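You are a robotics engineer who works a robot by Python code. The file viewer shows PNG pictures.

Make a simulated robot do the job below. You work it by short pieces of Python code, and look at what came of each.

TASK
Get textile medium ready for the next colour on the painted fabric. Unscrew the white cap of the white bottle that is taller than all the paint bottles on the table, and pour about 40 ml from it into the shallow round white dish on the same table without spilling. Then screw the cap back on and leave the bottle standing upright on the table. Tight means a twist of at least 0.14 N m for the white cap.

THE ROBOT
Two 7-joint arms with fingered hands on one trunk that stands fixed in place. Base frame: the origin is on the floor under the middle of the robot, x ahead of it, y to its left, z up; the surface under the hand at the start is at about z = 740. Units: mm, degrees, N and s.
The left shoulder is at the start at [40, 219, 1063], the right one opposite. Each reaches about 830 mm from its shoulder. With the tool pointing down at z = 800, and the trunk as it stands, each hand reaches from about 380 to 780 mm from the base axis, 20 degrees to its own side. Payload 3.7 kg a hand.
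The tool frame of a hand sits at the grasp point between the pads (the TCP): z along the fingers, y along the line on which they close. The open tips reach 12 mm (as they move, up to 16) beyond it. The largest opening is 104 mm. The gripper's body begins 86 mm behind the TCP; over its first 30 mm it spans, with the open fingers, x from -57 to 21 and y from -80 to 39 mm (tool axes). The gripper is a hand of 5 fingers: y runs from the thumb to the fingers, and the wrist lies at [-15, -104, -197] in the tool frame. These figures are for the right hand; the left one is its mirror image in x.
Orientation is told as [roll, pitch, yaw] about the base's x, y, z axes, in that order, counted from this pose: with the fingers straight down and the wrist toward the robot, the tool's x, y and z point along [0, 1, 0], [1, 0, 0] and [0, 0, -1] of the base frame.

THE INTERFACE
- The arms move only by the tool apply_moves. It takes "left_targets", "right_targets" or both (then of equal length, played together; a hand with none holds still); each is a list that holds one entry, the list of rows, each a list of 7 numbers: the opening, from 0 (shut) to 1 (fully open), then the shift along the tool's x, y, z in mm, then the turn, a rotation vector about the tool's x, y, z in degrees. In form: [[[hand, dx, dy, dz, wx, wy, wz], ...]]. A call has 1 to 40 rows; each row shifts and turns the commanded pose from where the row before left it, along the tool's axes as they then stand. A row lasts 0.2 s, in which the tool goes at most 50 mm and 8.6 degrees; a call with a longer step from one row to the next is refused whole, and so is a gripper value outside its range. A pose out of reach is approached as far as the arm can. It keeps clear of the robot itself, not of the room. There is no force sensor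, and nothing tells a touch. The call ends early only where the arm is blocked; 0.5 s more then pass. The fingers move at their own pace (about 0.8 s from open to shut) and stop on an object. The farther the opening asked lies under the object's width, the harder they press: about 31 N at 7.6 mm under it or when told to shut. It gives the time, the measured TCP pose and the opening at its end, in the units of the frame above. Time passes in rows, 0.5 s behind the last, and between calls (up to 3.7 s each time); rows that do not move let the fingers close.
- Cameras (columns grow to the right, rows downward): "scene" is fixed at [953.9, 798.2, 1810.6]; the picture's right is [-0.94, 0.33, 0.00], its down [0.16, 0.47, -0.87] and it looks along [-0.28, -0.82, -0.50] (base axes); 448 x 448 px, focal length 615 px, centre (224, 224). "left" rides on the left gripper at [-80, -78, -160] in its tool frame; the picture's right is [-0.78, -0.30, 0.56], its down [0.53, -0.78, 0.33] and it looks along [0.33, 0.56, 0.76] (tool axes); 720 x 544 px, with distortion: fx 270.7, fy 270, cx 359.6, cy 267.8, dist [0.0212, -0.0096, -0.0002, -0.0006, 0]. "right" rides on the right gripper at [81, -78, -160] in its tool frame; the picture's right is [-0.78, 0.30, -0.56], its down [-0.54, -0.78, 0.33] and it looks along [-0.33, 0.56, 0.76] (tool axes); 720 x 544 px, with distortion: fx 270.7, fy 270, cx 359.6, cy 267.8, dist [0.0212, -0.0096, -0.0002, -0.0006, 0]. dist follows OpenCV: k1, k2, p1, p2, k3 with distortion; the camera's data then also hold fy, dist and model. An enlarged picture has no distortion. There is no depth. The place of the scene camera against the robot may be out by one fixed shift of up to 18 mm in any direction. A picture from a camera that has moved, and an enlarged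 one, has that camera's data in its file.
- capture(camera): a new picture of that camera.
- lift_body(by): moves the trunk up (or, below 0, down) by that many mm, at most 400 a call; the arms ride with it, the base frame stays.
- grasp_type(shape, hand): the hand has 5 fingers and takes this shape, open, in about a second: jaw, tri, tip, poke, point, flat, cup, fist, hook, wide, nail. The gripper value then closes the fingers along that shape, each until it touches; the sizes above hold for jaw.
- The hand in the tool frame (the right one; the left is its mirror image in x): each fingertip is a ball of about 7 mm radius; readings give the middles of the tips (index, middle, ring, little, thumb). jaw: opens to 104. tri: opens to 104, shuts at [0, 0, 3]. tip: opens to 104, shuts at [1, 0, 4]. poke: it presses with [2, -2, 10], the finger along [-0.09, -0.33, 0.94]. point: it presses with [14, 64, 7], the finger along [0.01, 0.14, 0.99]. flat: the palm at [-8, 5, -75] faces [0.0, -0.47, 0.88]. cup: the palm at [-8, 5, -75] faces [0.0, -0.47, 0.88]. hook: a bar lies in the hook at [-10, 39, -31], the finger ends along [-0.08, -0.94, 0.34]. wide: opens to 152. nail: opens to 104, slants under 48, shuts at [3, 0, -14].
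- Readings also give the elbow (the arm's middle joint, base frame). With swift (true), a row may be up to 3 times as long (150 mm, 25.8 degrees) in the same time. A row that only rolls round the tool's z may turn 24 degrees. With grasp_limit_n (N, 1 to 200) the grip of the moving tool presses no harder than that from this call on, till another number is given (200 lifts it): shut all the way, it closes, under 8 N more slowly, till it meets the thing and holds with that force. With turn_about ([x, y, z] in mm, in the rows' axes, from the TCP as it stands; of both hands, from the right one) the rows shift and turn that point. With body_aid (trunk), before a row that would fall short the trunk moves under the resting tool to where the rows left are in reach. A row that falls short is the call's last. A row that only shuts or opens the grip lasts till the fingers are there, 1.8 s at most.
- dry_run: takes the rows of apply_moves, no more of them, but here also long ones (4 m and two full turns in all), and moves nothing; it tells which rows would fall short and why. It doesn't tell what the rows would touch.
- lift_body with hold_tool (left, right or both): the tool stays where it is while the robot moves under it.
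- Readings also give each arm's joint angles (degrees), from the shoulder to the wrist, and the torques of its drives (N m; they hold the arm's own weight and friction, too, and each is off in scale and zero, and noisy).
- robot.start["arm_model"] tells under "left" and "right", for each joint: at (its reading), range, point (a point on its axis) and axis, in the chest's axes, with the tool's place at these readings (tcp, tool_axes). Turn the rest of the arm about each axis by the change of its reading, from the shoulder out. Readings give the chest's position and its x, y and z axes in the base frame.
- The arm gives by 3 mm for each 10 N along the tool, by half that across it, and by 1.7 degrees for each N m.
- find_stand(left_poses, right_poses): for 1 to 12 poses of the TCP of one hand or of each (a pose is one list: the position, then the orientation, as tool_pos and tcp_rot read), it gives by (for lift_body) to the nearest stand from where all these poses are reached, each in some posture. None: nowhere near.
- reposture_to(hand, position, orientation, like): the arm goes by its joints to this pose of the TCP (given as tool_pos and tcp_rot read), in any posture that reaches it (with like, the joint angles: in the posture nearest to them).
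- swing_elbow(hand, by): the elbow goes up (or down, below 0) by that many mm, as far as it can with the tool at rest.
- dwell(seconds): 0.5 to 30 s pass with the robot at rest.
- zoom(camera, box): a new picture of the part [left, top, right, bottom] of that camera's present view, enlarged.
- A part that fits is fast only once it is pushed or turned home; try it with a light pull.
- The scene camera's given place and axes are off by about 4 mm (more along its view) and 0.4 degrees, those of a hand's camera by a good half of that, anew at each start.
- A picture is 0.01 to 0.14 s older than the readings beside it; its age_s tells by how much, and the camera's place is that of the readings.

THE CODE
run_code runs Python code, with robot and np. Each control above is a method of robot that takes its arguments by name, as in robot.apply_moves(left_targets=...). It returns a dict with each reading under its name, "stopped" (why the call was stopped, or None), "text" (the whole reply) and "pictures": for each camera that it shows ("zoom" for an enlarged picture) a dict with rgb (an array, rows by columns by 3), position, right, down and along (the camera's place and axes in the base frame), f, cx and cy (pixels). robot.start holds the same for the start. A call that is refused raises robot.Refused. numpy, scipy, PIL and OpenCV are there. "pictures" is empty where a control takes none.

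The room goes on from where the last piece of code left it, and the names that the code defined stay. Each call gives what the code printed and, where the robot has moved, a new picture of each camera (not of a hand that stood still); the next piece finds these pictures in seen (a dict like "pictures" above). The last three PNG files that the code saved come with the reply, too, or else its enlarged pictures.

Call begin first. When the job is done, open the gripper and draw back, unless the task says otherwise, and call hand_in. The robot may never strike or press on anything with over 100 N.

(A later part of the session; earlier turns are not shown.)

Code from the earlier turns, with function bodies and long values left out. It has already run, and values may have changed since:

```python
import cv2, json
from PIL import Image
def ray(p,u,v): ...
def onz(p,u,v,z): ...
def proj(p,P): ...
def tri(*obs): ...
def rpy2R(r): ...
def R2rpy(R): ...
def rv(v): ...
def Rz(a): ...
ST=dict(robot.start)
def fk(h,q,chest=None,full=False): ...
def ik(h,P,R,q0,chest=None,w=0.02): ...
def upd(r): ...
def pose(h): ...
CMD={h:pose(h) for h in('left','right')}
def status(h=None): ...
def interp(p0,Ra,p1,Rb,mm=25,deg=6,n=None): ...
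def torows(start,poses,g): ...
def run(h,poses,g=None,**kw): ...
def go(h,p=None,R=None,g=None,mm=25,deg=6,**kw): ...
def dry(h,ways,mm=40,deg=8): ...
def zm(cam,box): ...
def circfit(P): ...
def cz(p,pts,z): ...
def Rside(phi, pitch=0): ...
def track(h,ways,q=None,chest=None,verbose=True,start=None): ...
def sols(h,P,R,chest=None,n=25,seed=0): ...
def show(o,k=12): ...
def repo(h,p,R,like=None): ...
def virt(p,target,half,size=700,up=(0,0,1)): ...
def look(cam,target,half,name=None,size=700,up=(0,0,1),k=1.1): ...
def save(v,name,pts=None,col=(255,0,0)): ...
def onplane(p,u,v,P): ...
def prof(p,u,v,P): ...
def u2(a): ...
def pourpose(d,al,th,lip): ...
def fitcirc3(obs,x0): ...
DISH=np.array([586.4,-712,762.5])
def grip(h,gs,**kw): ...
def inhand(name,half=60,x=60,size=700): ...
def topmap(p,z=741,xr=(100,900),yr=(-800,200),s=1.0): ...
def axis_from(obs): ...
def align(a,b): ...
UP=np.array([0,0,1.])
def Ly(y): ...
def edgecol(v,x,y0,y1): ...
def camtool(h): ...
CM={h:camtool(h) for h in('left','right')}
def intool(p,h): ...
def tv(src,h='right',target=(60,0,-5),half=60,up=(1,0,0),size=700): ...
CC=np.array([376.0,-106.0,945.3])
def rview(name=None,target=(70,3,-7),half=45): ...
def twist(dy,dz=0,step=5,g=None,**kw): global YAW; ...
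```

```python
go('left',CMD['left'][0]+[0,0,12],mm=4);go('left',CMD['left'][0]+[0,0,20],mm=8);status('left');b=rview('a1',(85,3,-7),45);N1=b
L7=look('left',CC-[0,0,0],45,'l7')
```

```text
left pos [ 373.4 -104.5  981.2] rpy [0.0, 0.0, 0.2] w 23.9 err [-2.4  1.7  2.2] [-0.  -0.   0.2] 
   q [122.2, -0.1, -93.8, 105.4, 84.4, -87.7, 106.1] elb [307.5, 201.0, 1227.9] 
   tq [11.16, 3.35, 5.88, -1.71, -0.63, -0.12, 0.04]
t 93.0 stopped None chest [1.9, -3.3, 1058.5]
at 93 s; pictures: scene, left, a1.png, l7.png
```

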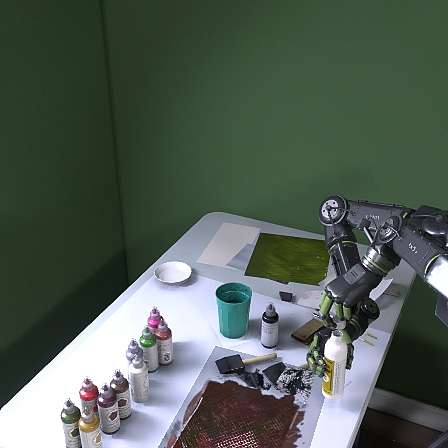

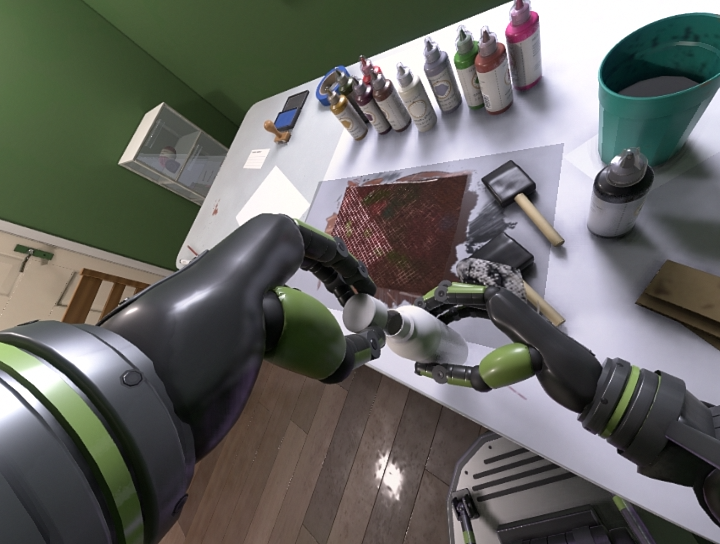

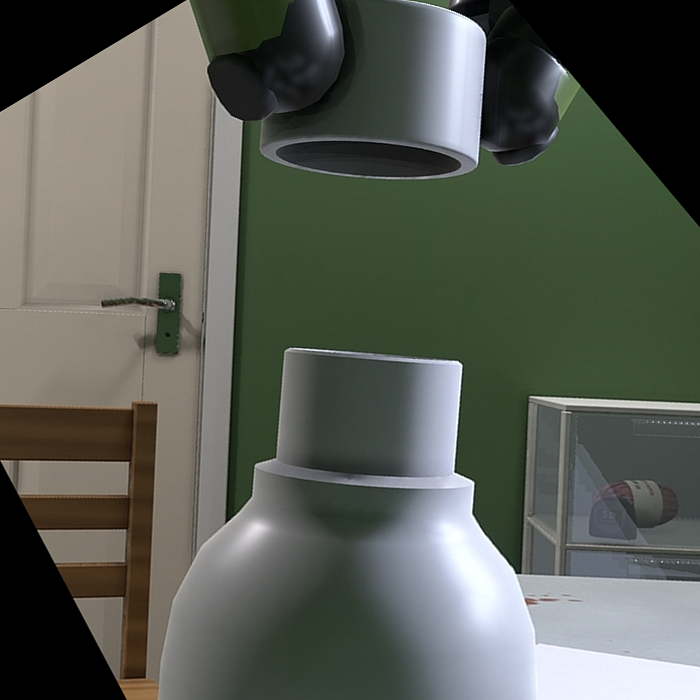

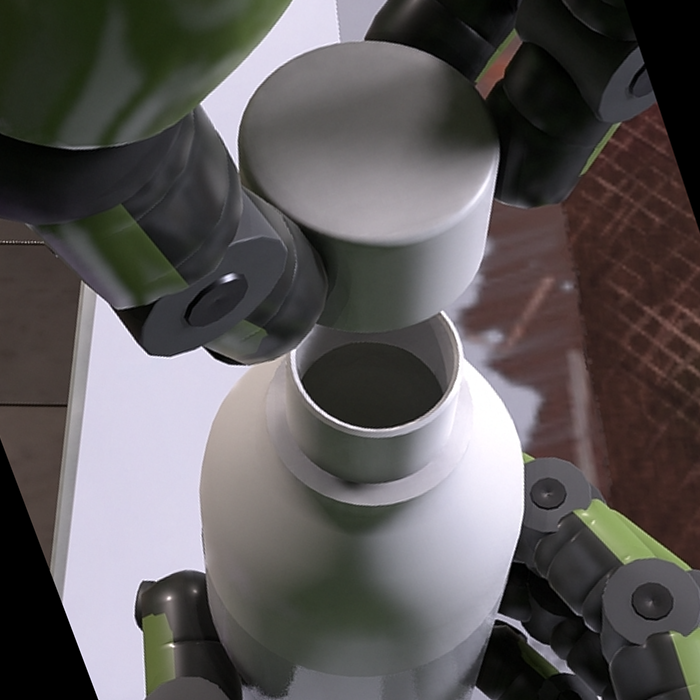

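```python
pr,Rr=pose('right')
CAPREF=look('left',pose('left')[0]+[0,0,-5],30)
MOH=None
go('left',CMD['left'][0]+[0,0,15])
R=Ly(-60);off=R@np.array([-80,-78,0]);YAW=-60
go('left',CC-off*0.62+[0,0,40],R,mm=15,deg=6);status('left')
L8=look('left',CC-[0,0,3],20,'l8')
def bright(v,name,g=0.5,k=1.0):
    im=(np.clip((v['rgb']/255.*k),0,1)**g*255).astype(np.uint8);Image.fromarray(im).save(name+'.png')
bright(L8,'l8b',0.6,2)
```

```text
left pos [ 440.6 -122.8  986.6] rpy [-0.1, 0.1, -59.5] w 23.7 err [-2.53  0.28  1.3 ] [0.04 0.14 0.5 ] 
   q [106.8, 11.4, -86.5, 92.2, 91.6, -61.9, 25.7] elb [340.7, 261.4, 1147.6] 
   tq [15.24, 1.79, 7.33, -0.09, -0.22, 0.82, 0.01]
t 96.3 stopped None chest [1.6, -1.4, 1055.7]
at 96 s; pictures: scene, left, l8.png, l8b.png
```

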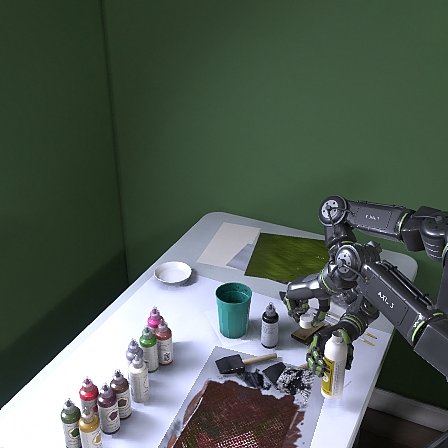

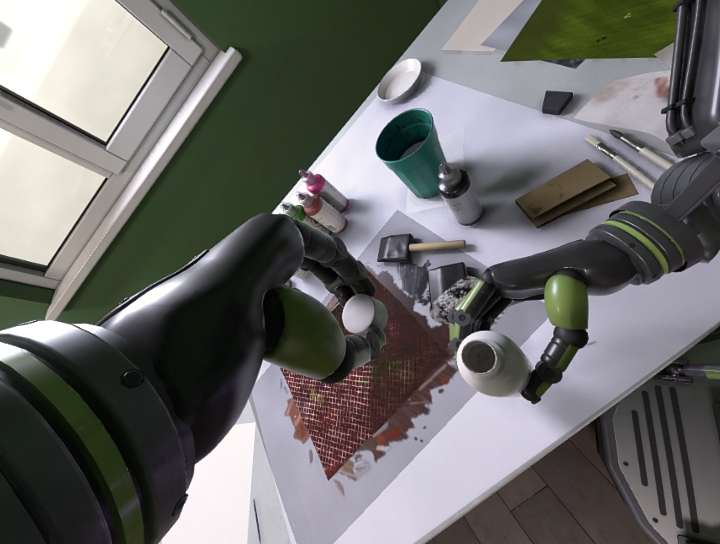

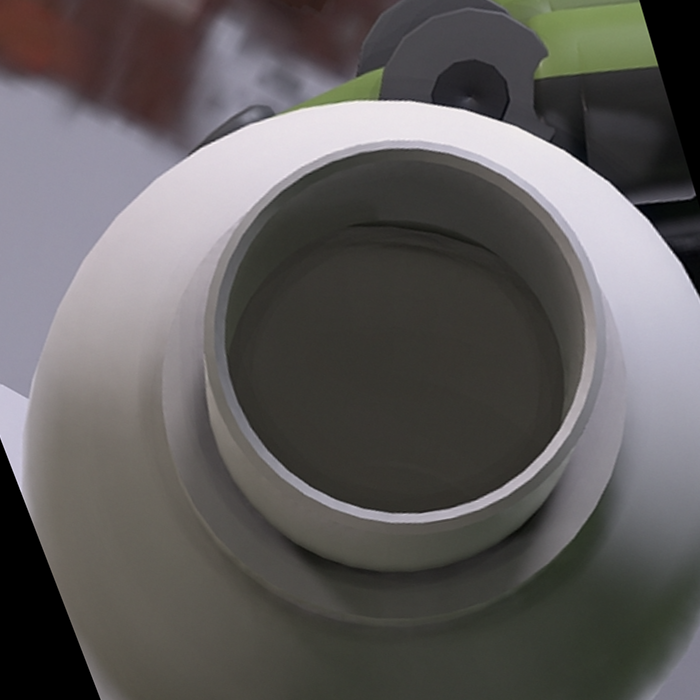

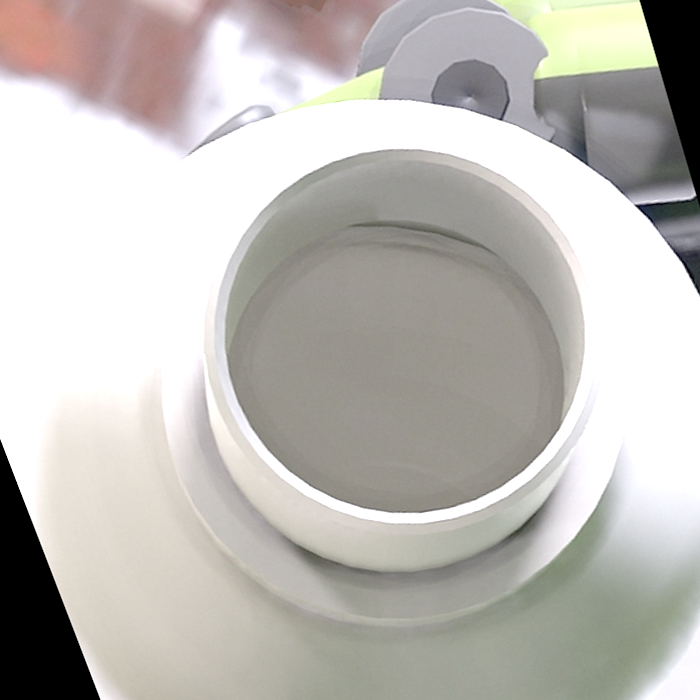

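```python
def v2src(v,u,w):  # pixel of tool-frame virtual view -> pixel in its source
    o,d=ray(v,u,w);q=dict(v['src']);q.update({k:CM['right'][k] for k in CM['right']});return proj(q,o+200*d)[0]
pr,Rr=pose('right')
M,e=tri((L8,404,331),(N1['src'],*v2src(N1,373,354)));print(M,e,Rr.T@(M-pr))
o,d=ray(N1,373,354);print([o+d*(zz-o[2])/d[2] for zz in(-5,-8,-11)])
# volume model
hs=np.array([0,3,130,138,146,152,156,171.5]);rs=np.array([20,23,23,22.3,19,13,10.3,10.3])
g=np.arange(-23.5,24,0.5);hh=np.arange(1.25,171.5,0.5)
XX,YY,HH=np.meshgrid(g,g,hh,indexing='ij');ins=np.hypot(XX,YY)<np.interp(HH,hs,rs);XI,HI=XX[ins],HH[ins]
def vol(th):
    t=np.radians(th);return (HI*np.cos(t)-XI*np.sin(t)<171.5*np.cos(t)-10.3*np.sin(t)).sum()*0.125/1000
print([(t,round(vol(t))) for t in range(40,100,3)])
go('left',[450,-60,1040],mm=20);go('left',[420,90,1060],mm=25);status('left')
```

```text
[ 375.64 -108.59  943.63] [0.8, 0.8] [ 84.22   5.31 -11.57]
[array([84.55,  7.46, -5.  ]), array([84.49,  5.82, -8.  ]), array([ 84.43,   4.18, -11.  ])]
[(40, 246), (43, 245), (46, 244), (49, 243), (52, 241), (55, 239), (58, 236), (61, 233), (64, 229), (67, 224), (70, 217), (73, 207), (76, 194), (79, 173), (82, 142), (85, 109), (88, 75), (91, 43), (94, 19), (97, 7)]
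left pos [ 417.1   91.  1060.5] rpy [-0.2, 0.0, -60.0] w 23.7 err [-2.9  1.   0.5] [-0.1   0.17  0.  ] 
   q [109.4, 46.1, -76.5, 108.1, 107.9, -74.3, 7.7] elb [260.0, 433.8, 1148.3] 
   tq [12.38, -1.3, 6.74, -1.25, 0.07, 0.76, 0.01]
t 99.8 stopped None chest [1.5, 0.5, 1061.8]
at 100 s; pictures: scene, left
```

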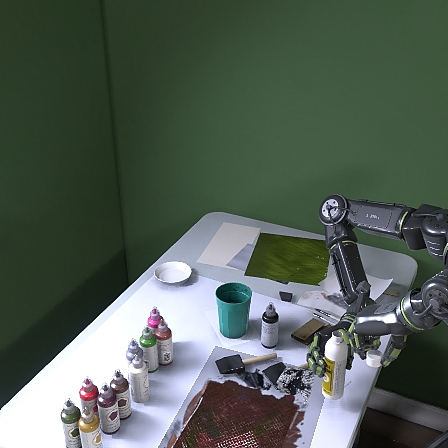

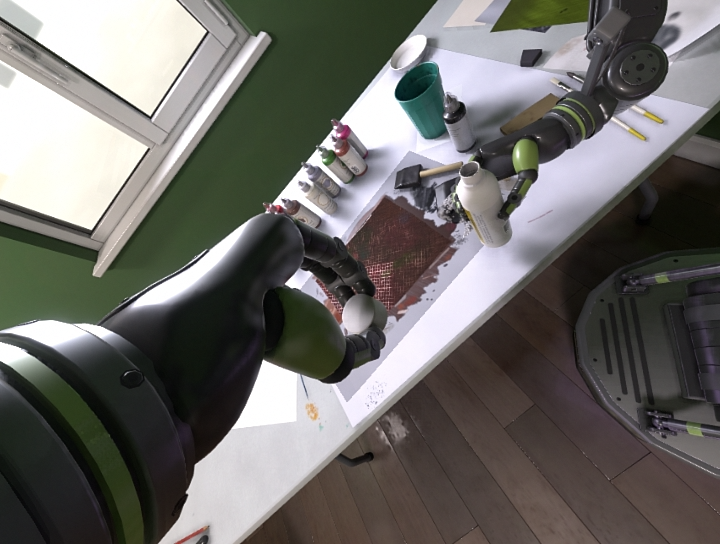

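```python
MOH=np.array([84.3,4.8,-10.5]);AXH=np.array([1,0.04,-0.05]);AXH/=np.linalg.norm(AXH)
def Rup(phi): return align(Rside(phi)@AXH,UP)@Rside(phi)
DAZ=45;AL=42
def lipz(th):
    t=np.radians(th);return max(792,742+172*np.cos(t)+13*np.sin(t)+12)
def pp(th,z=None,back=8):
    Ru=Rup(DAZ-90+AL);R=rv(u2(DAZ+90)*th)@Ru
    lipT=MOH+Ru.T@u2(DAZ)*11
    lip=np.r_[DISH[:2]-u2(DAZ)[:2]*back,lipz(th) if z is None else z]
    return lip-R@lipT,R
carry=[([410,-120,920],Rup(72)),([450,-190,985],Rup(65)),([490,-380,995],Rup(48)),([510,-560,985],Rup(25)),pp(0,1010,40)]
tilt=[pp(20,960,25),pp(40,905,12),pp(60,858),pp(70),pp(78),pp(85),pp(92)]
track('right',carry+tilt);r=dry('right',carry+tilt)
def path(h,ways,mm=20,deg=5,**kw):
    cur=CMD[h];ps=[]
    for p,R in ways: ps+=interp(*cur,np.array(p,float),R,mm,deg);cur=ps[-1]
    return run(h,ps,**kw)
```

```text
[ 410 -120  920] q [  74.   75. -112.  136.  120.   38.   32.] err 0.0 elb [ 134. -518. 1029.] wr [ 250. -276.  911.]
[ 450 -190  985] q [  85.   87. -106.  135.  135.   26.   29.] err 0.0 elb [  79. -532. 1055.] wr [ 272. -325.  976.]
[ 490 -380  995] q [  91.  100. -107.  118.  116.   15.   54.] err 0.0 elb [   6. -532. 1057.] wr [ 280. -457.  986.]
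[ 510 -560  985] q [  88.  100. -105.  100.  127.   20.   49.] err 0.0 elb [   6. -532. 1059.] wr [ 287. -549.  976.]
[ 557. -747.  925.] q [  81.   78. -111.   60.  143.   32.   52.] err 0.0 elb [ 124. -522. 1043.] wr [ 365. -633.  916.]
[ 547. -757.  882.] q [  79.   76. -115.   57.  141.   32.   40.] err 0.0 elb [ 131. -520. 1037.] wr [ 355. -642.  892.]
[ 539. -765.  844.] q [  78.   74. -120.   53.  142.   33.   25.] err 0.0 elb [ 142. -516. 1031.] wr [ 352. -646.  872.]
[ 529. -774.  821.] q [  79.   72. -125.   52.  145.   34.    6.] err 0.0 elb [ 149. -513. 1030.] wr [ 351. -646.  864.]
[ 526. -778.  801.] q [  77.   70. -127.   49.  147.   36.   -1.] err 0.0 elb [ 159. -509. 1024.] wr [ 353. -644.  850.]
[ 524. -780.  790.] q [  77.   68. -129.   48.  149.   37.   -9.] err 0.0 elb [ 167. -505. 1020.] wr [ 356. -641.  843.]
[ 523. -780.  790.] q [  78.   68. -131.   49.  151.   37.  -17.] err 0.0 elb [ 169. -504. 1023.] wr [ 360. -637.  845.]
[ 524. -780.  801.] q [  82.   69. -133.   52.  154.   38.  -28.] err 0.0 elb [ 167. -506. 1032.] wr [ 365. -632.  856.]
every row is in reach
right fingertips at the last pose, as now bent (base frame): [[543.0, -790.0, 818.0], [530.0, -802.0, 820.0], [517.0, -811.0, 824.0], [500.0, -814.0, 833.0], [511.0, -771.0, 780.0]]
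at 100 s; pictures: scene
```

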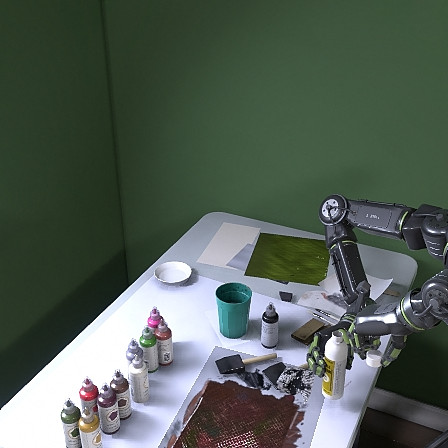

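```python
grip('right',[0.0],grasp_limit_n=26)
path('right',carry,mm=18,deg=4);status('right');n0=rview('a0',(50,3,-7),65)
path('right',tilt[:2],mm=12,deg=3);status('right');n1=rview('a1',(50,3,-7),65)
```

```text
right w 34.3 [[6.4, 26.8, 3.7], [-11.9, 27.0, 2.2], [-28.4, 27.2, 0.3], [-44.2, 25.4, -12.8], [-0.3, -26.5, 3.5]] None
right pos [ 557.1 -746.5  924.8] rpy [87.3, -2.2, -92.8] w 35.1 err [ 0.42  0.47 -0.36] [ 0.08 -0.17  0.15] 
   q [72.3, 79.0, -98.6, 62.2, 143.8, 31.4, 47.2] elb [115.5, -527.4, 1034.8] 
   tq [10.81, 5.65, 5.96, -1.48, -0.44, 1.26, -0.02]
t 110.6 stopped None chest [1.7, -1.2, 1061.5]
right pos [ 538.6 -764.9  844.6] rpy [57.3, -30.6, -84.4] w 35.5 err [-0.27 -0.11  0.9 ] [-0.09 -0.13 -0.29] 
   q [68.9, 75.8, -104.9, 55.7, 141.2, 32.7, 18.1] elb [126.7, -523.7, 1023.8] 
   tq [11.07, 6.89, 5.12, -2.06, -0.43, 1.42, -0.03]
t 114.4 stopped None chest [1.8, -1.3, 1061.5]
at 114 s; pictures: scene, right, a0.png, a1.png
```

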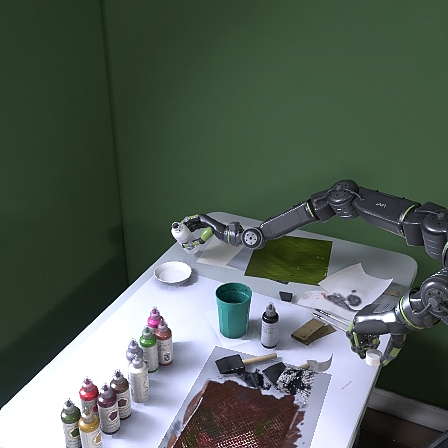

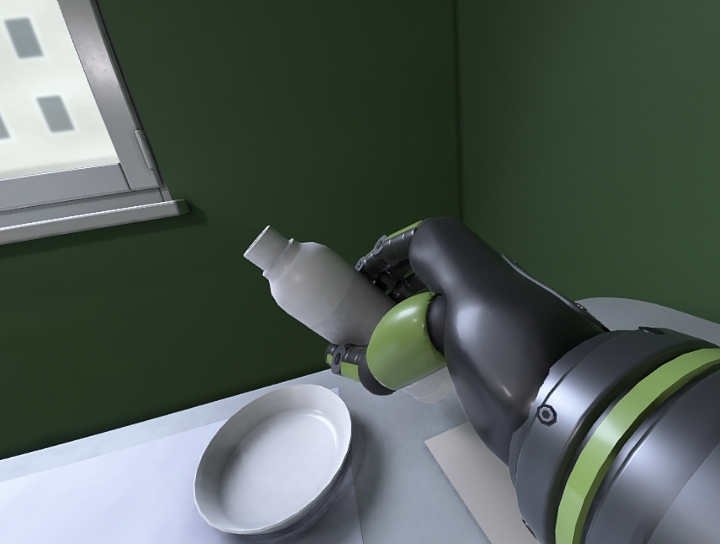

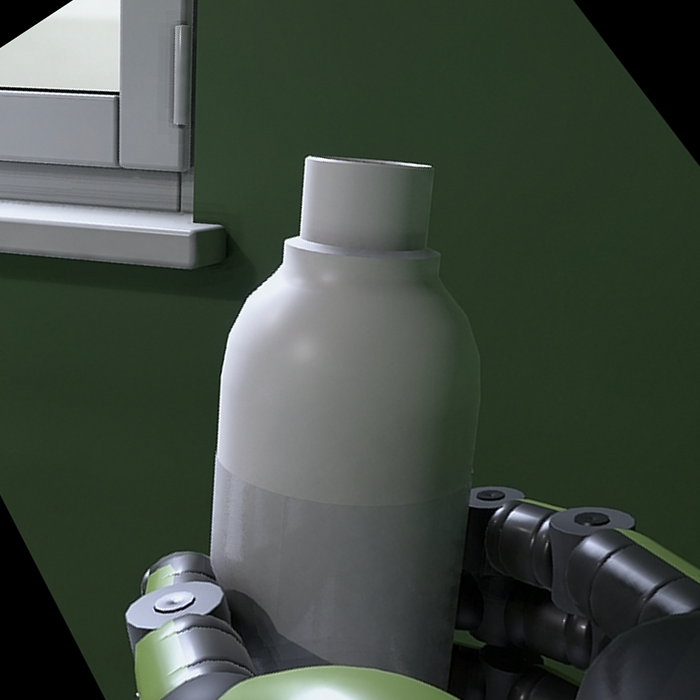

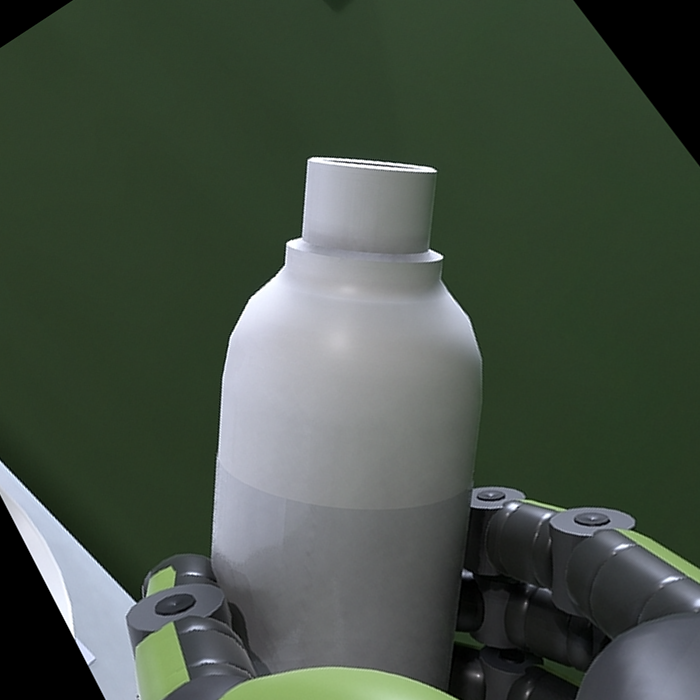

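```python
TH=40
def tiltto(th,step=2.0,wait=0):
    global TH
    n=max(1,int(np.ceil(abs(th-TH)/step)))
    ps=[pp(TH+(th-TH)*i/n) for i in range(1,n+1)]+[pp(th)]*wait
    run('right',ps);TH=th
    p,R=pose('right');print('TH',th,'hand tilt %.2f'%np.degrees(np.arccos((R@AXH)[2])),'mouth',p+R@MOH,'w',ST['right_grip_width'],'t',ST['time'],'tq',ST['right_joint torques'])
def dview(name,half=70,dz=12): return look('right',DISH+[0,0,dz],half,name)
print(pp(40)[0],CMD['right'][0])
tiltto(58,2.5);d0=dview('d0',90,35)
tiltto(66,1.5,3);d1=dview('d1',80,25)
```

```text
[ 541.69 -761.96  832.81] [ 538.87 -764.79  843.7 ]
TH 58 hand tilt 57.70 mouth [ 578.4  -721.26  864.89] w 35.5 t 116.5 tq [10.44, 6.62, 4.4, -2.75, -0.48, 1.55, -0.01]
TH 66 hand tilt 65.91 mouth [ 577.95 -720.37  844.73] w 35.5 t 118.3 tq [10.44, 6.86, 4.4, -2.91, -0.44, 1.44, 0.0]
at 118 s; pictures: scene, right, d0.png, d1.png
```

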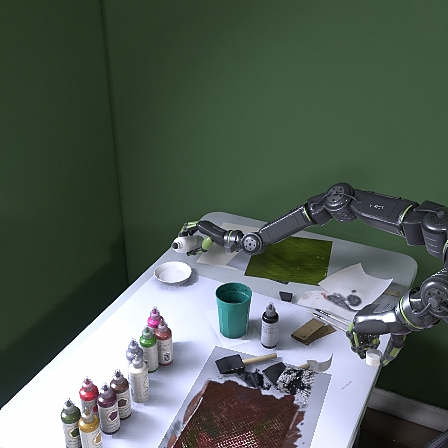

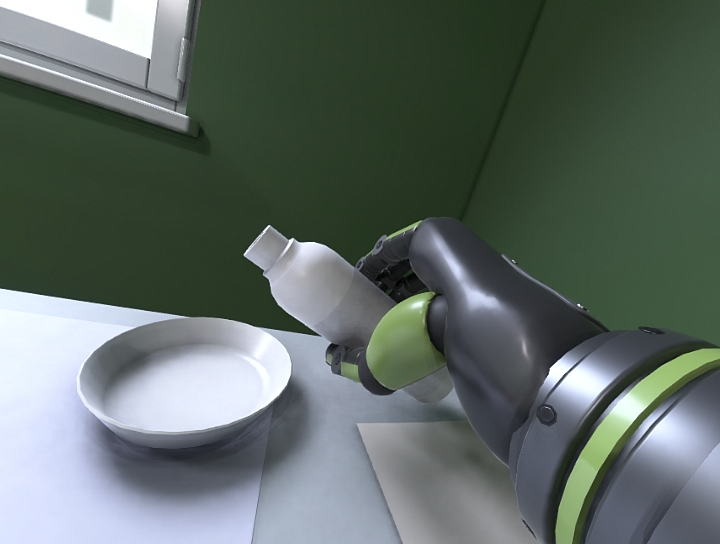

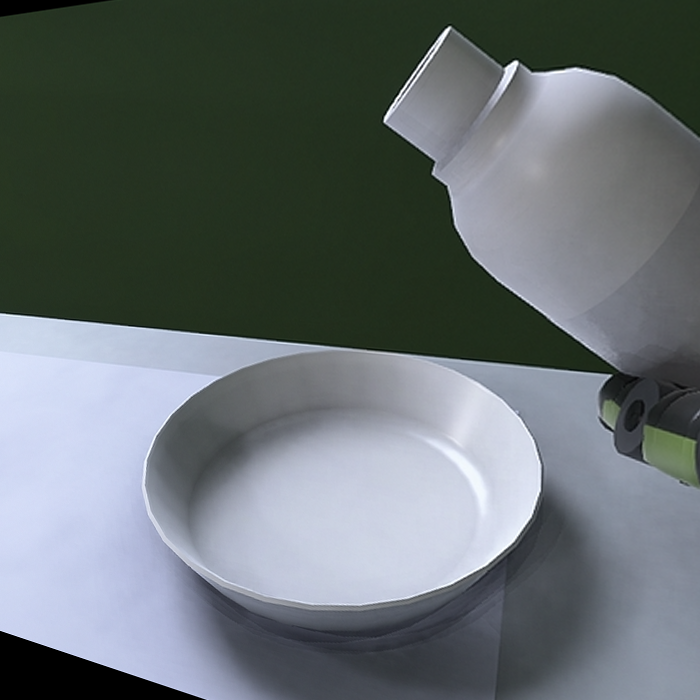

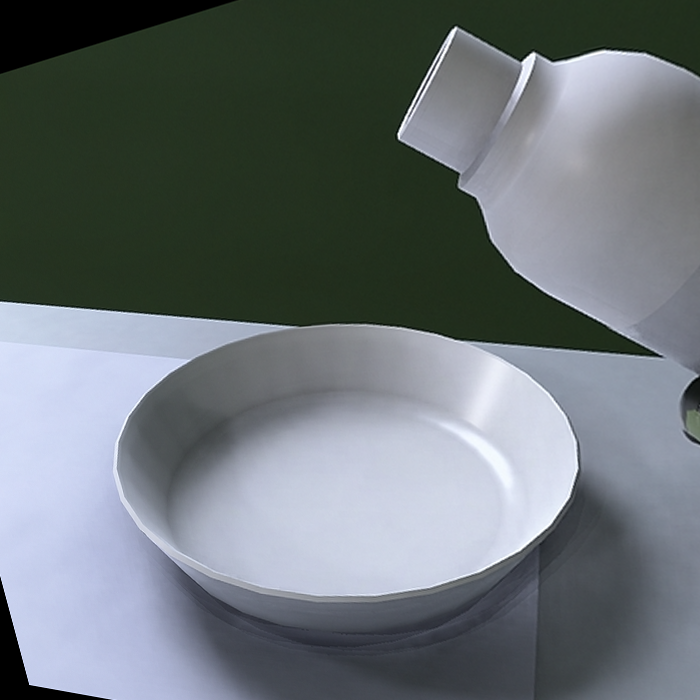

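```python
def lipview(name=None):
    # fixed box in raw picture under the lip
    zp=zm('right',[205,215,295,305]);
    if name: Image.fromarray(zp['rgb']).save(name+'.png')
    return zp
ref=lipview('lp0')
d1=dview('d1',80,25)
tiltto(68,1,3);tiltto(70,1,4);d2=dview('d2',80,25)
```

```text
TH 68 hand tilt 67.82 mouth [ 576.92 -719.92  841.01] w 35.5 t 119.4 tq [10.71, 6.8, 4.56, -3.16, -0.45, 1.41, 0.01]
TH 70 hand tilt 70.06 mouth [ 579.06 -719.59  836.48] w 36.2 t 120.9 tq [10.81, 6.52, 4.39, -3.15, -0.41, 1.43, -0.01]
at 121 s; pictures: scene, right, lp0.png, d1.png, d2.png
```

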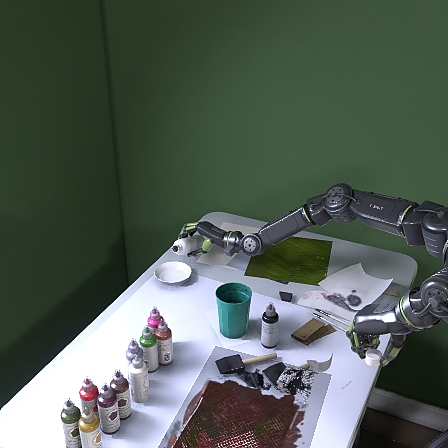

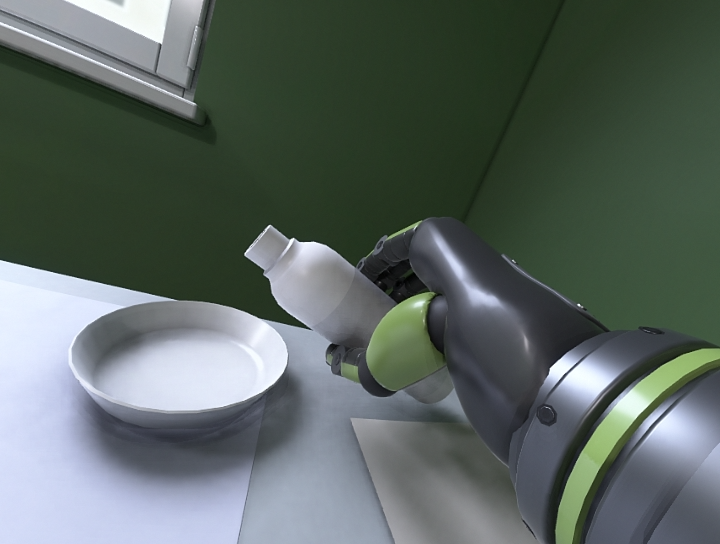

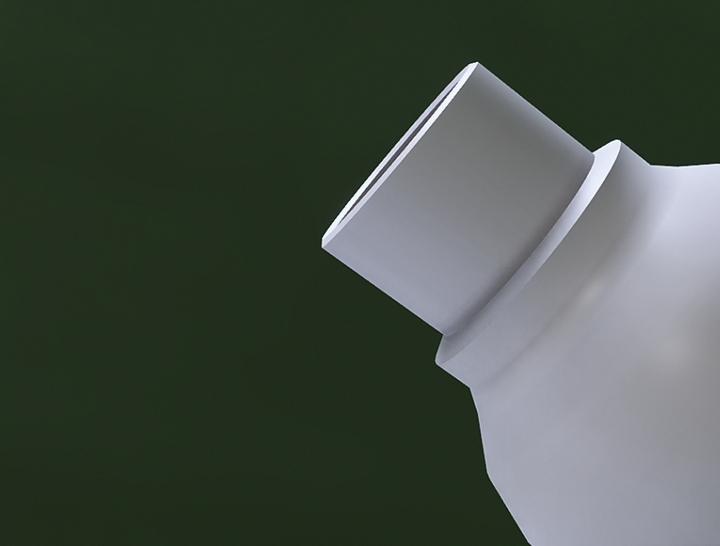

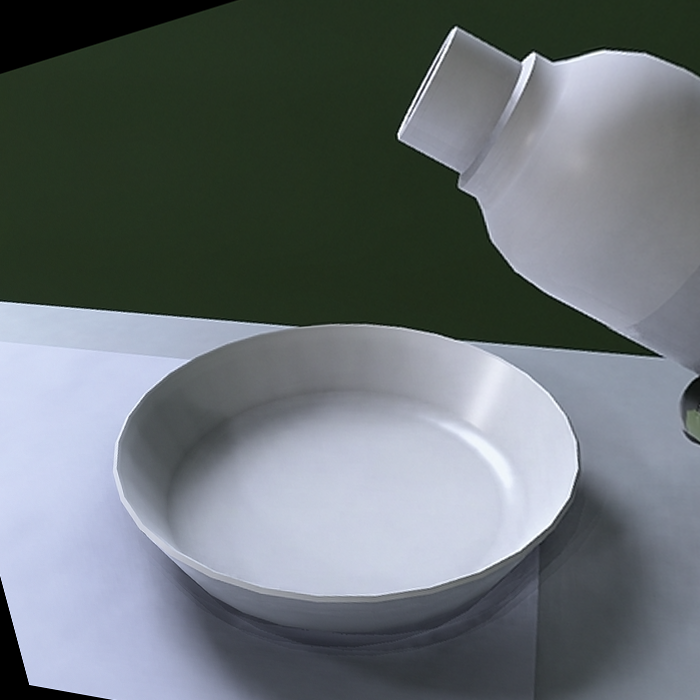

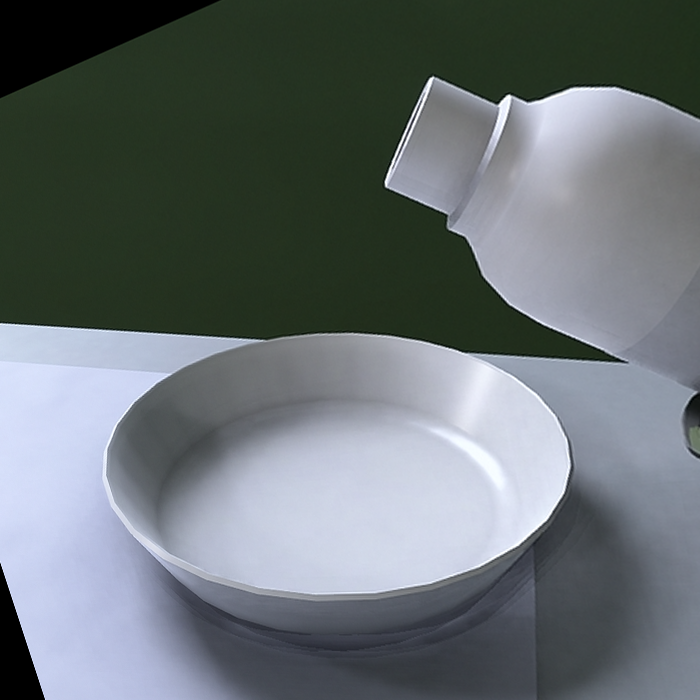

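```python
def lipz(th):
    t=np.radians(th);return max(803,742+172*np.cos(t)+13*np.sin(t)+12)
def stream():
    zp=lipview();g=zp['rgb'].astype(float)[...,0]
    m=np.zeros(g.shape,np.uint8);cv2.fillPoly(m,[np.array([[250,235],[305,235],[312,262],[350,292],[340,320],[250,320]])],1)
    return int(((g>85)&(m>0)).sum()),zp
print(stream()[0])
for th in(71,72,73,74,75,76):
    tiltto(th,0.5,3);n,zp=stream();print('  stream px',n)
    if n>15:break
Image.fromarray(zp['rgb']).save('lp.png');d2=dview('d2',75,15)
```

```text
0
TH 71 hand tilt 70.87 mouth [ 577.64 -719.72  833.39] w 36.2 t 122.0 tq [10.6, 6.83, 4.43, -3.14, -0.43, 1.42, 0.06]
  stream px 0
TH 72 hand tilt 71.81 mouth [ 578.72 -719.95  830.67] w 36.2 t 123.1 tq [10.76, 7.29, 4.37, -2.73, -0.4, 1.48, 0.0]
  stream px 0
TH 73 hand tilt 72.64 mouth [ 577.74 -718.56  829.74] w 34.2 t 124.3 tq [10.95, 7.29, 4.29, -3.04, -0.42, 1.42, -0.05]
  stream px 0
TH 74 hand tilt 73.79 mouth [ 578.62 -719.08  824.54] w 34.1 t 125.4 tq [10.93, 6.87, 4.59, -3.24, -0.44, 1.42, 0.02]
  stream px 0
TH 75 hand tilt 74.80 mouth [ 578.26 -718.62  820.82] w 34.1 t 126.5 tq [10.78, 6.72, 4.27, -3.1, -0.41, 1.4, 0.02]
  stream px 0
TH 76 hand tilt 75.78 mouth [ 579.61 -717.42  819.74] w 34.1 t 127.6 tq [10.99, 6.89, 4.44, -2.97, -0.42, 1.48, 0.0]
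  stream px 0
at 128 s; pictures: scene, right, lp.png, d2.png
```

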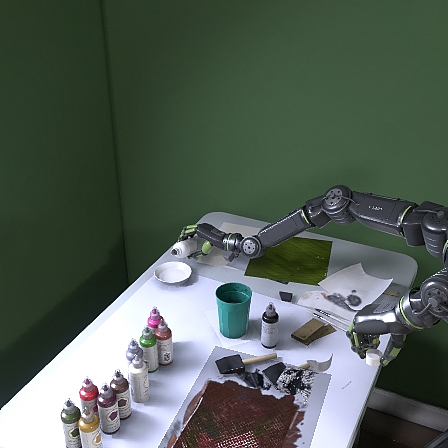

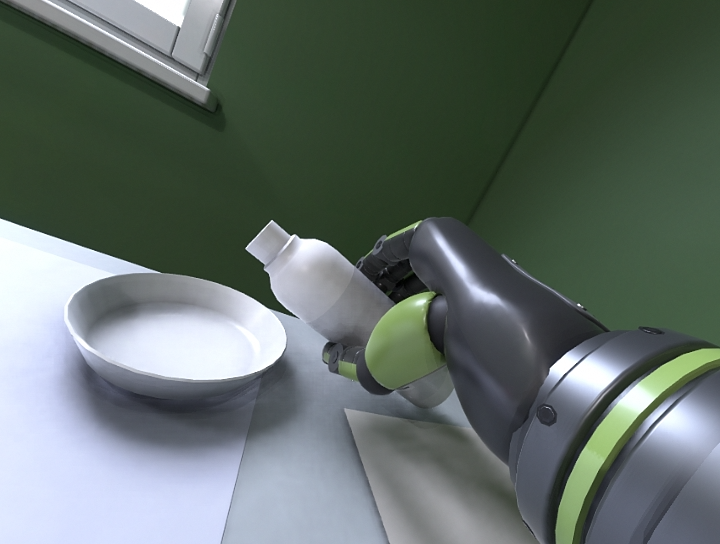

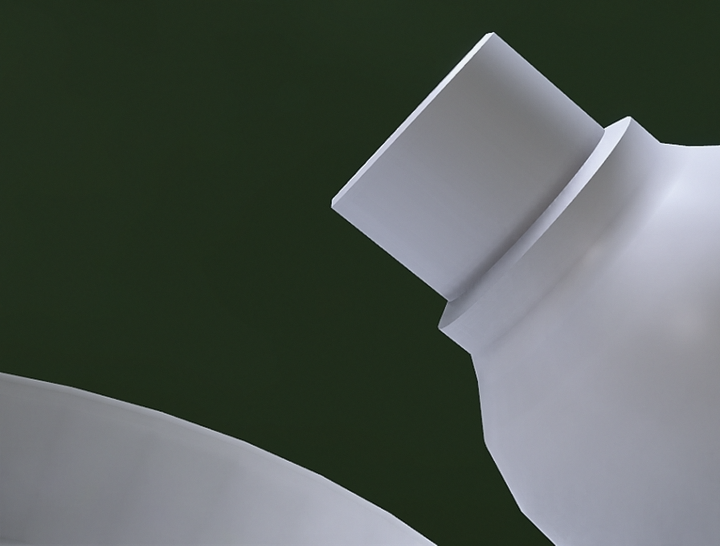

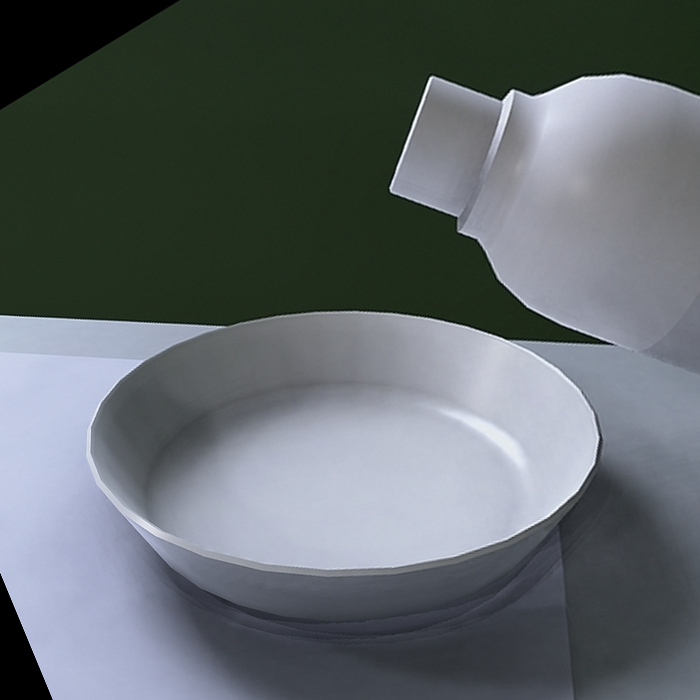

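```python
print(ST['right_fingertips']);status('right')
pr,Rr=pose('right')
S7=look('scene',pr,130,'s7')
n2=rview('a1',(0,0,-7),110)
L9=look('left',pr,130,'l9')
```

```text
[[6.0, 26.8, 3.9], [-11.8, 26.0, 3.9], [-27.0, 26.5, -0.5], [-43.1, 23.0, -12.2], [2.6, -27.1, 2.3]]
right pos [ 525.  -777.3  793.8] rpy [15.6, -46.8, -57.1] w 34.1 err [0.83 2.18 0.53] [ 0.16 -0.16  0.01] 
   q [66.9, 70.9, -110.2, 50.1, 144.7, 35.1, -13.7] elb [147.7, -513.2, 1014.5] 
   tq [10.99, 6.89, 4.44, -2.97, -0.42, 1.48, 0.0]
t 127.6 stopped None chest [1.7, -1.9, 1067.6]
at 128 s; pictures: s7.png, a1.png, l9.png
```

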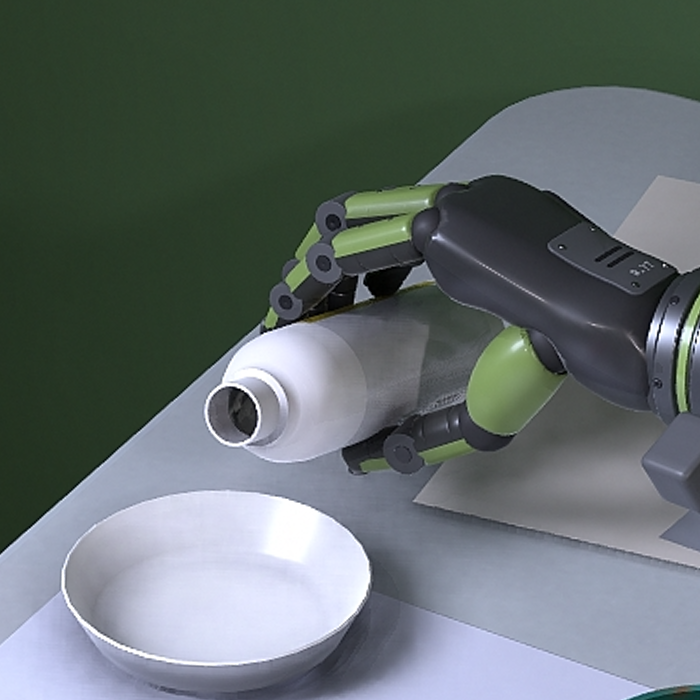

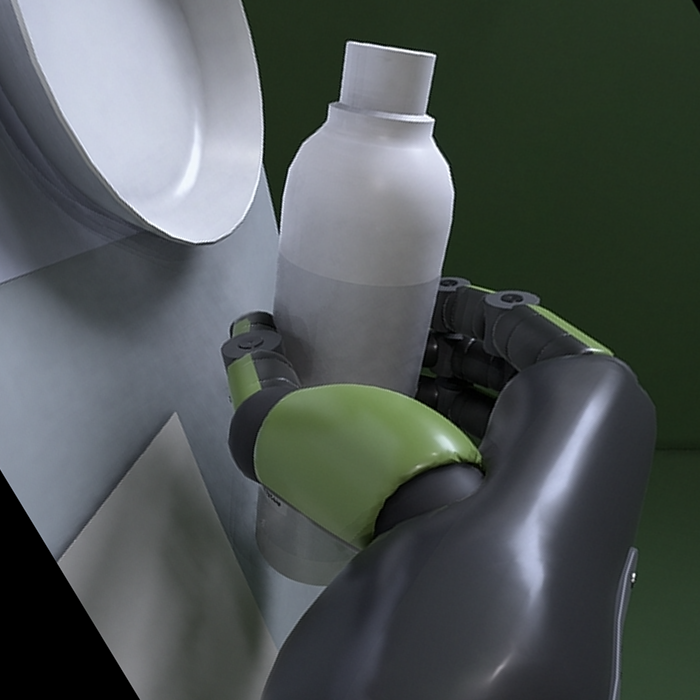

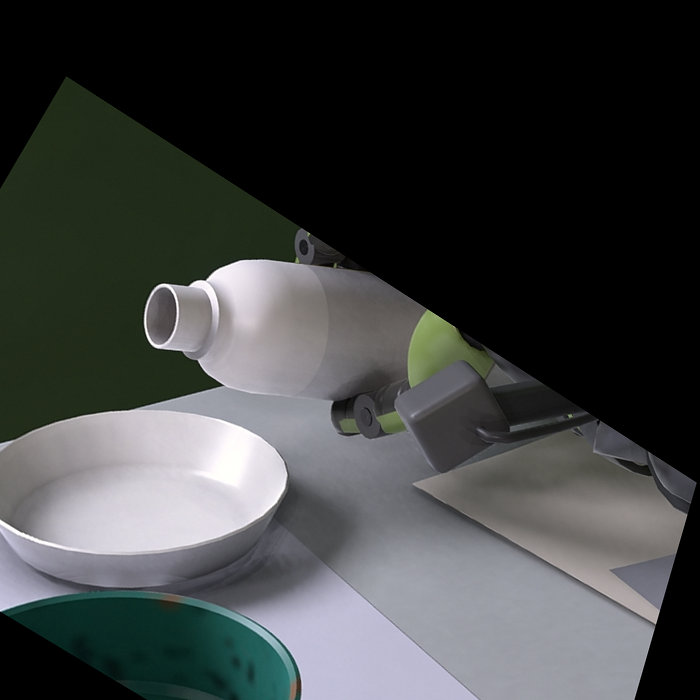

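```python
def s2(v,u,w): return tuple(v2src(v,u,w))
ax=axis_from([(L9,(161,317),(305,331)),(n2['src'],s2(n2,391,48),s2(n2,361,265)),(S7,(232,413),(330,385))][:2])
M,e=tri((L9,161,317),(n2['src'],*s2(n2,391,48)))
print('mouth',M,e,'axis',ax,'tilt',np.degrees(np.arccos(ax[2])),'az',np.degrees(np.arctan2(ax[1],ax[0])))
print('in hand',Rr.T@(M-pr),Rr.T@ax)
# using the grip centre as a second point
gc=pr+Rr@np.array([0,0,-9]);a2=(M-gc)/np.linalg.norm(M-gc);print(a2,np.degrees(np.arccos(a2[2])))
for a in(ax,a2):
    b=M-171.5*a;print('base centre',b,'lowest',b[2]-23*np.sqrt(1-a[2]**2))
```

```text
mouth [ 581.2  -723.36  823.77] [1.2, 1.2] axis [0.73 0.62 0.29] tilt 73.02131637963213 az 40.69858185304932
in hand [82.08 11.74 -9.56] [ 0.99  0.12 -0.03]
[0.74 0.6  0.29] 73.14972151472229
base centre [ 456.84 -830.32  773.69] lowest 751.6906276559833
base centre [ 453.66 -826.67  774.06] lowest 752.0433513455798
at 128 s; pictures: none, as the robot has not moved
```

```python
def stream():
    zp=lipview();g=zp['rgb'].astype(float)[...,0]
    # collar and neck corner
    b=g>85
    sub=b[20:230,200:600];ys,xs=np.nonzero(sub);i=np.argmin(xs);lx,ly=xs[i]+200,ys[i]+20
    n=int(b[ly+35:ly+75,lx-70:lx+25].sum())
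    return n,(lx,ly),zp
print(stream()[:2])
for th in(77,78,79,80,81):
    tiltto(th,0.5,3);n,l,zp=stream();print('  stream px',n,l,ST['right_fingertips'][3:])
    if n>15:break
Image.fromarray(zp['rgb']).save('lp.png');d2=dview('d2',75,15)
```

```text
(0, (np.int64(331), np.int64(204)))
TH 77 hand tilt 76.80 mouth [ 579.15 -718.04  815.7 ] w 34.1 t 129.0 tq [10.86, 6.73, 4.3, -3.19, -0.4, 1.44, -0.01]
  stream px 0 (np.int64(331), np.int64(204)) [[-43.1, 23.0, -12.2], [2.6, -27.1, 2.3]]
TH 78 hand tilt 78.06 mouth [ 578.91 -717.97  813.99] w 34.1 t 130.1 tq [11.14, 7.12, 4.41, -3.27, -0.44, 1.44, 0.03]
  stream px 0 (np.int64(331), np.int64(204)) [[-43.1, 23.0, -12.2], [2.6, -27.1, 2.3]]
TH 79 hand tilt 78.61 mouth [ 579.54 -718.8   815.5 ] w 34.1 t 131.2 tq [11.14, 6.88, 4.48, -2.92, -0.44, 1.43, 0.01]
  stream px 0 (np.int64(331), np.int64(204)) [[-43.1, 23.0, -12.2], [2.6, -27.1, 2.3]]
TH 80 hand tilt 79.70 mouth [ 579.52 -718.21  816.25] w 34.1 t 132.4 tq [11.66, 6.68, 4.31, -3.06, -0.35, 1.38, 0.01]
  stream px 0 (np.int64(331), np.int64(204)) [[-43.1, 23.0, -12.2], [2.6, -27.1, 2.3]]
TH 81 hand tilt 80.66 mouth [ 579.36 -717.99  816.15] w 34.1 t 133.5 tq [10.83, 6.48, 4.34, -3.14, -0.46, 1.42, 0.03]
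  stream px 0 (np.int64(331), np.int64(204)) [[-43.1, 23.0, -12.2], [2.6, -27.1, 2.3]]
at 134 s; pictures: scene, right, lp.png, d2.png
```

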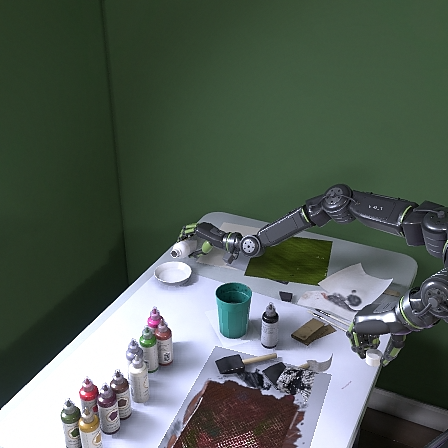

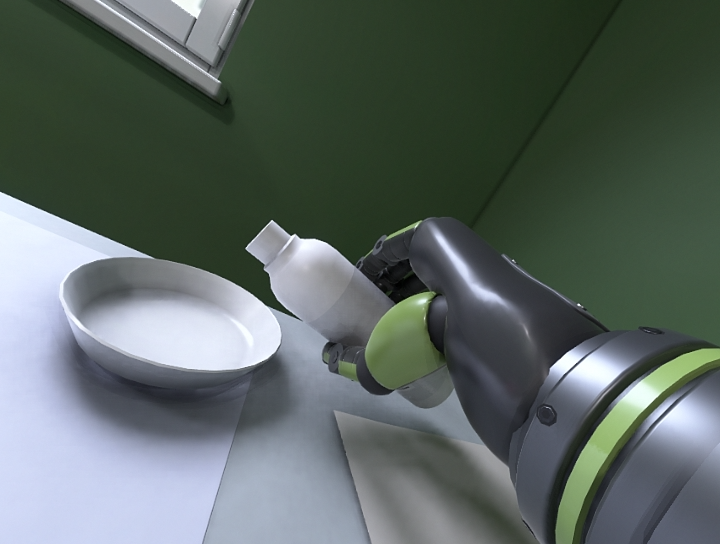

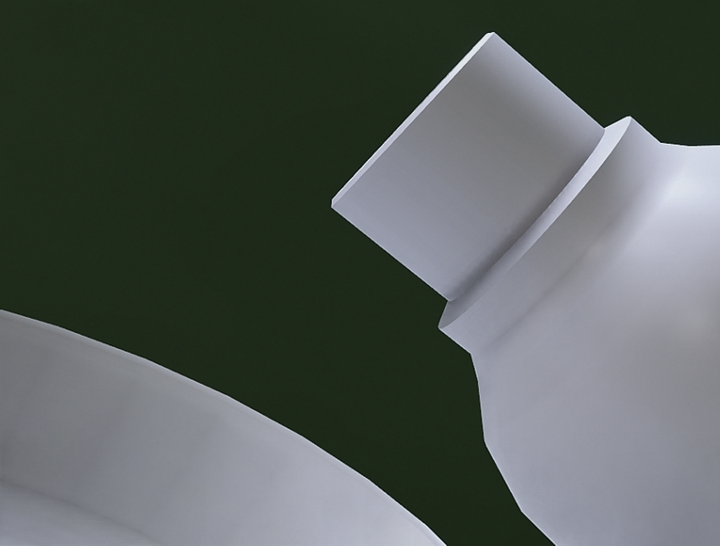

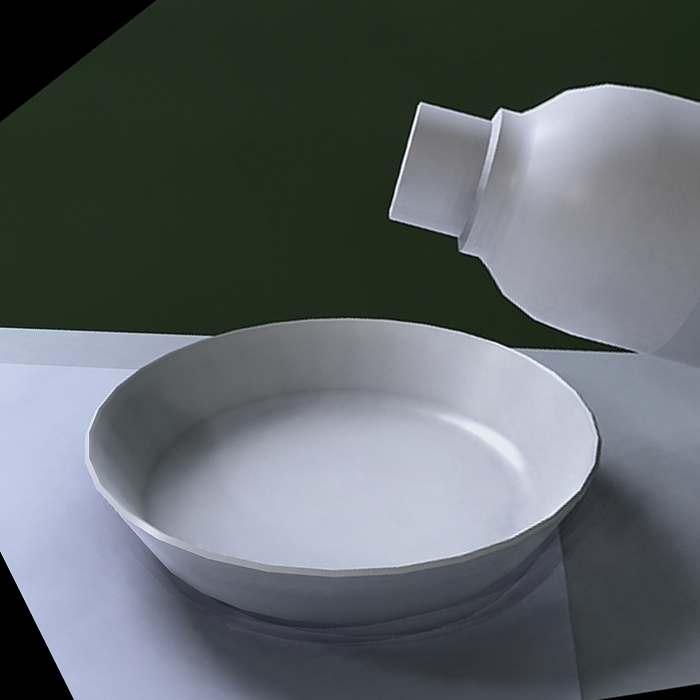

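```python
for th in(82,83,84):
    tiltto(th,0.5,4);n,l,zp=stream();print('  stream px',n,l)
    if n>15:break
S8=look('scene',M+[10,12,-25],75,'s8')
L10=look('left',M+[10,12,-25],75,'l10')
d2=dview('d2',75,15)
```

```text
TH 82 hand tilt 81.65 mouth [ 580.26 -717.54  816.44] w 34.1 t 135.0 tq [10.92, 5.95, 4.42, -3.0, -0.47, 1.37, 0.04]
  stream px 0 (np.int64(331), np.int64(203))
TH 83 hand tilt 82.64 mouth [ 581.43 -717.86  814.86] w 34.1 t 136.5 tq [10.64, 6.08, 4.6, -3.25, -0.49, 1.43, -0.05]
  stream px 0 (np.int64(331), np.int64(203))
TH 84 hand tilt 83.70 mouth [ 579.33 -718.4   814.74] w 34.1 t 137.8 tq [11.14, 6.01, 4.67, -2.87, -0.47, 1.37, 0.05]
  stream px 0 (np.int64(331), np.int64(202))
at 138 s; pictures: scene, right, s8.png, l10.png, d2.png
```

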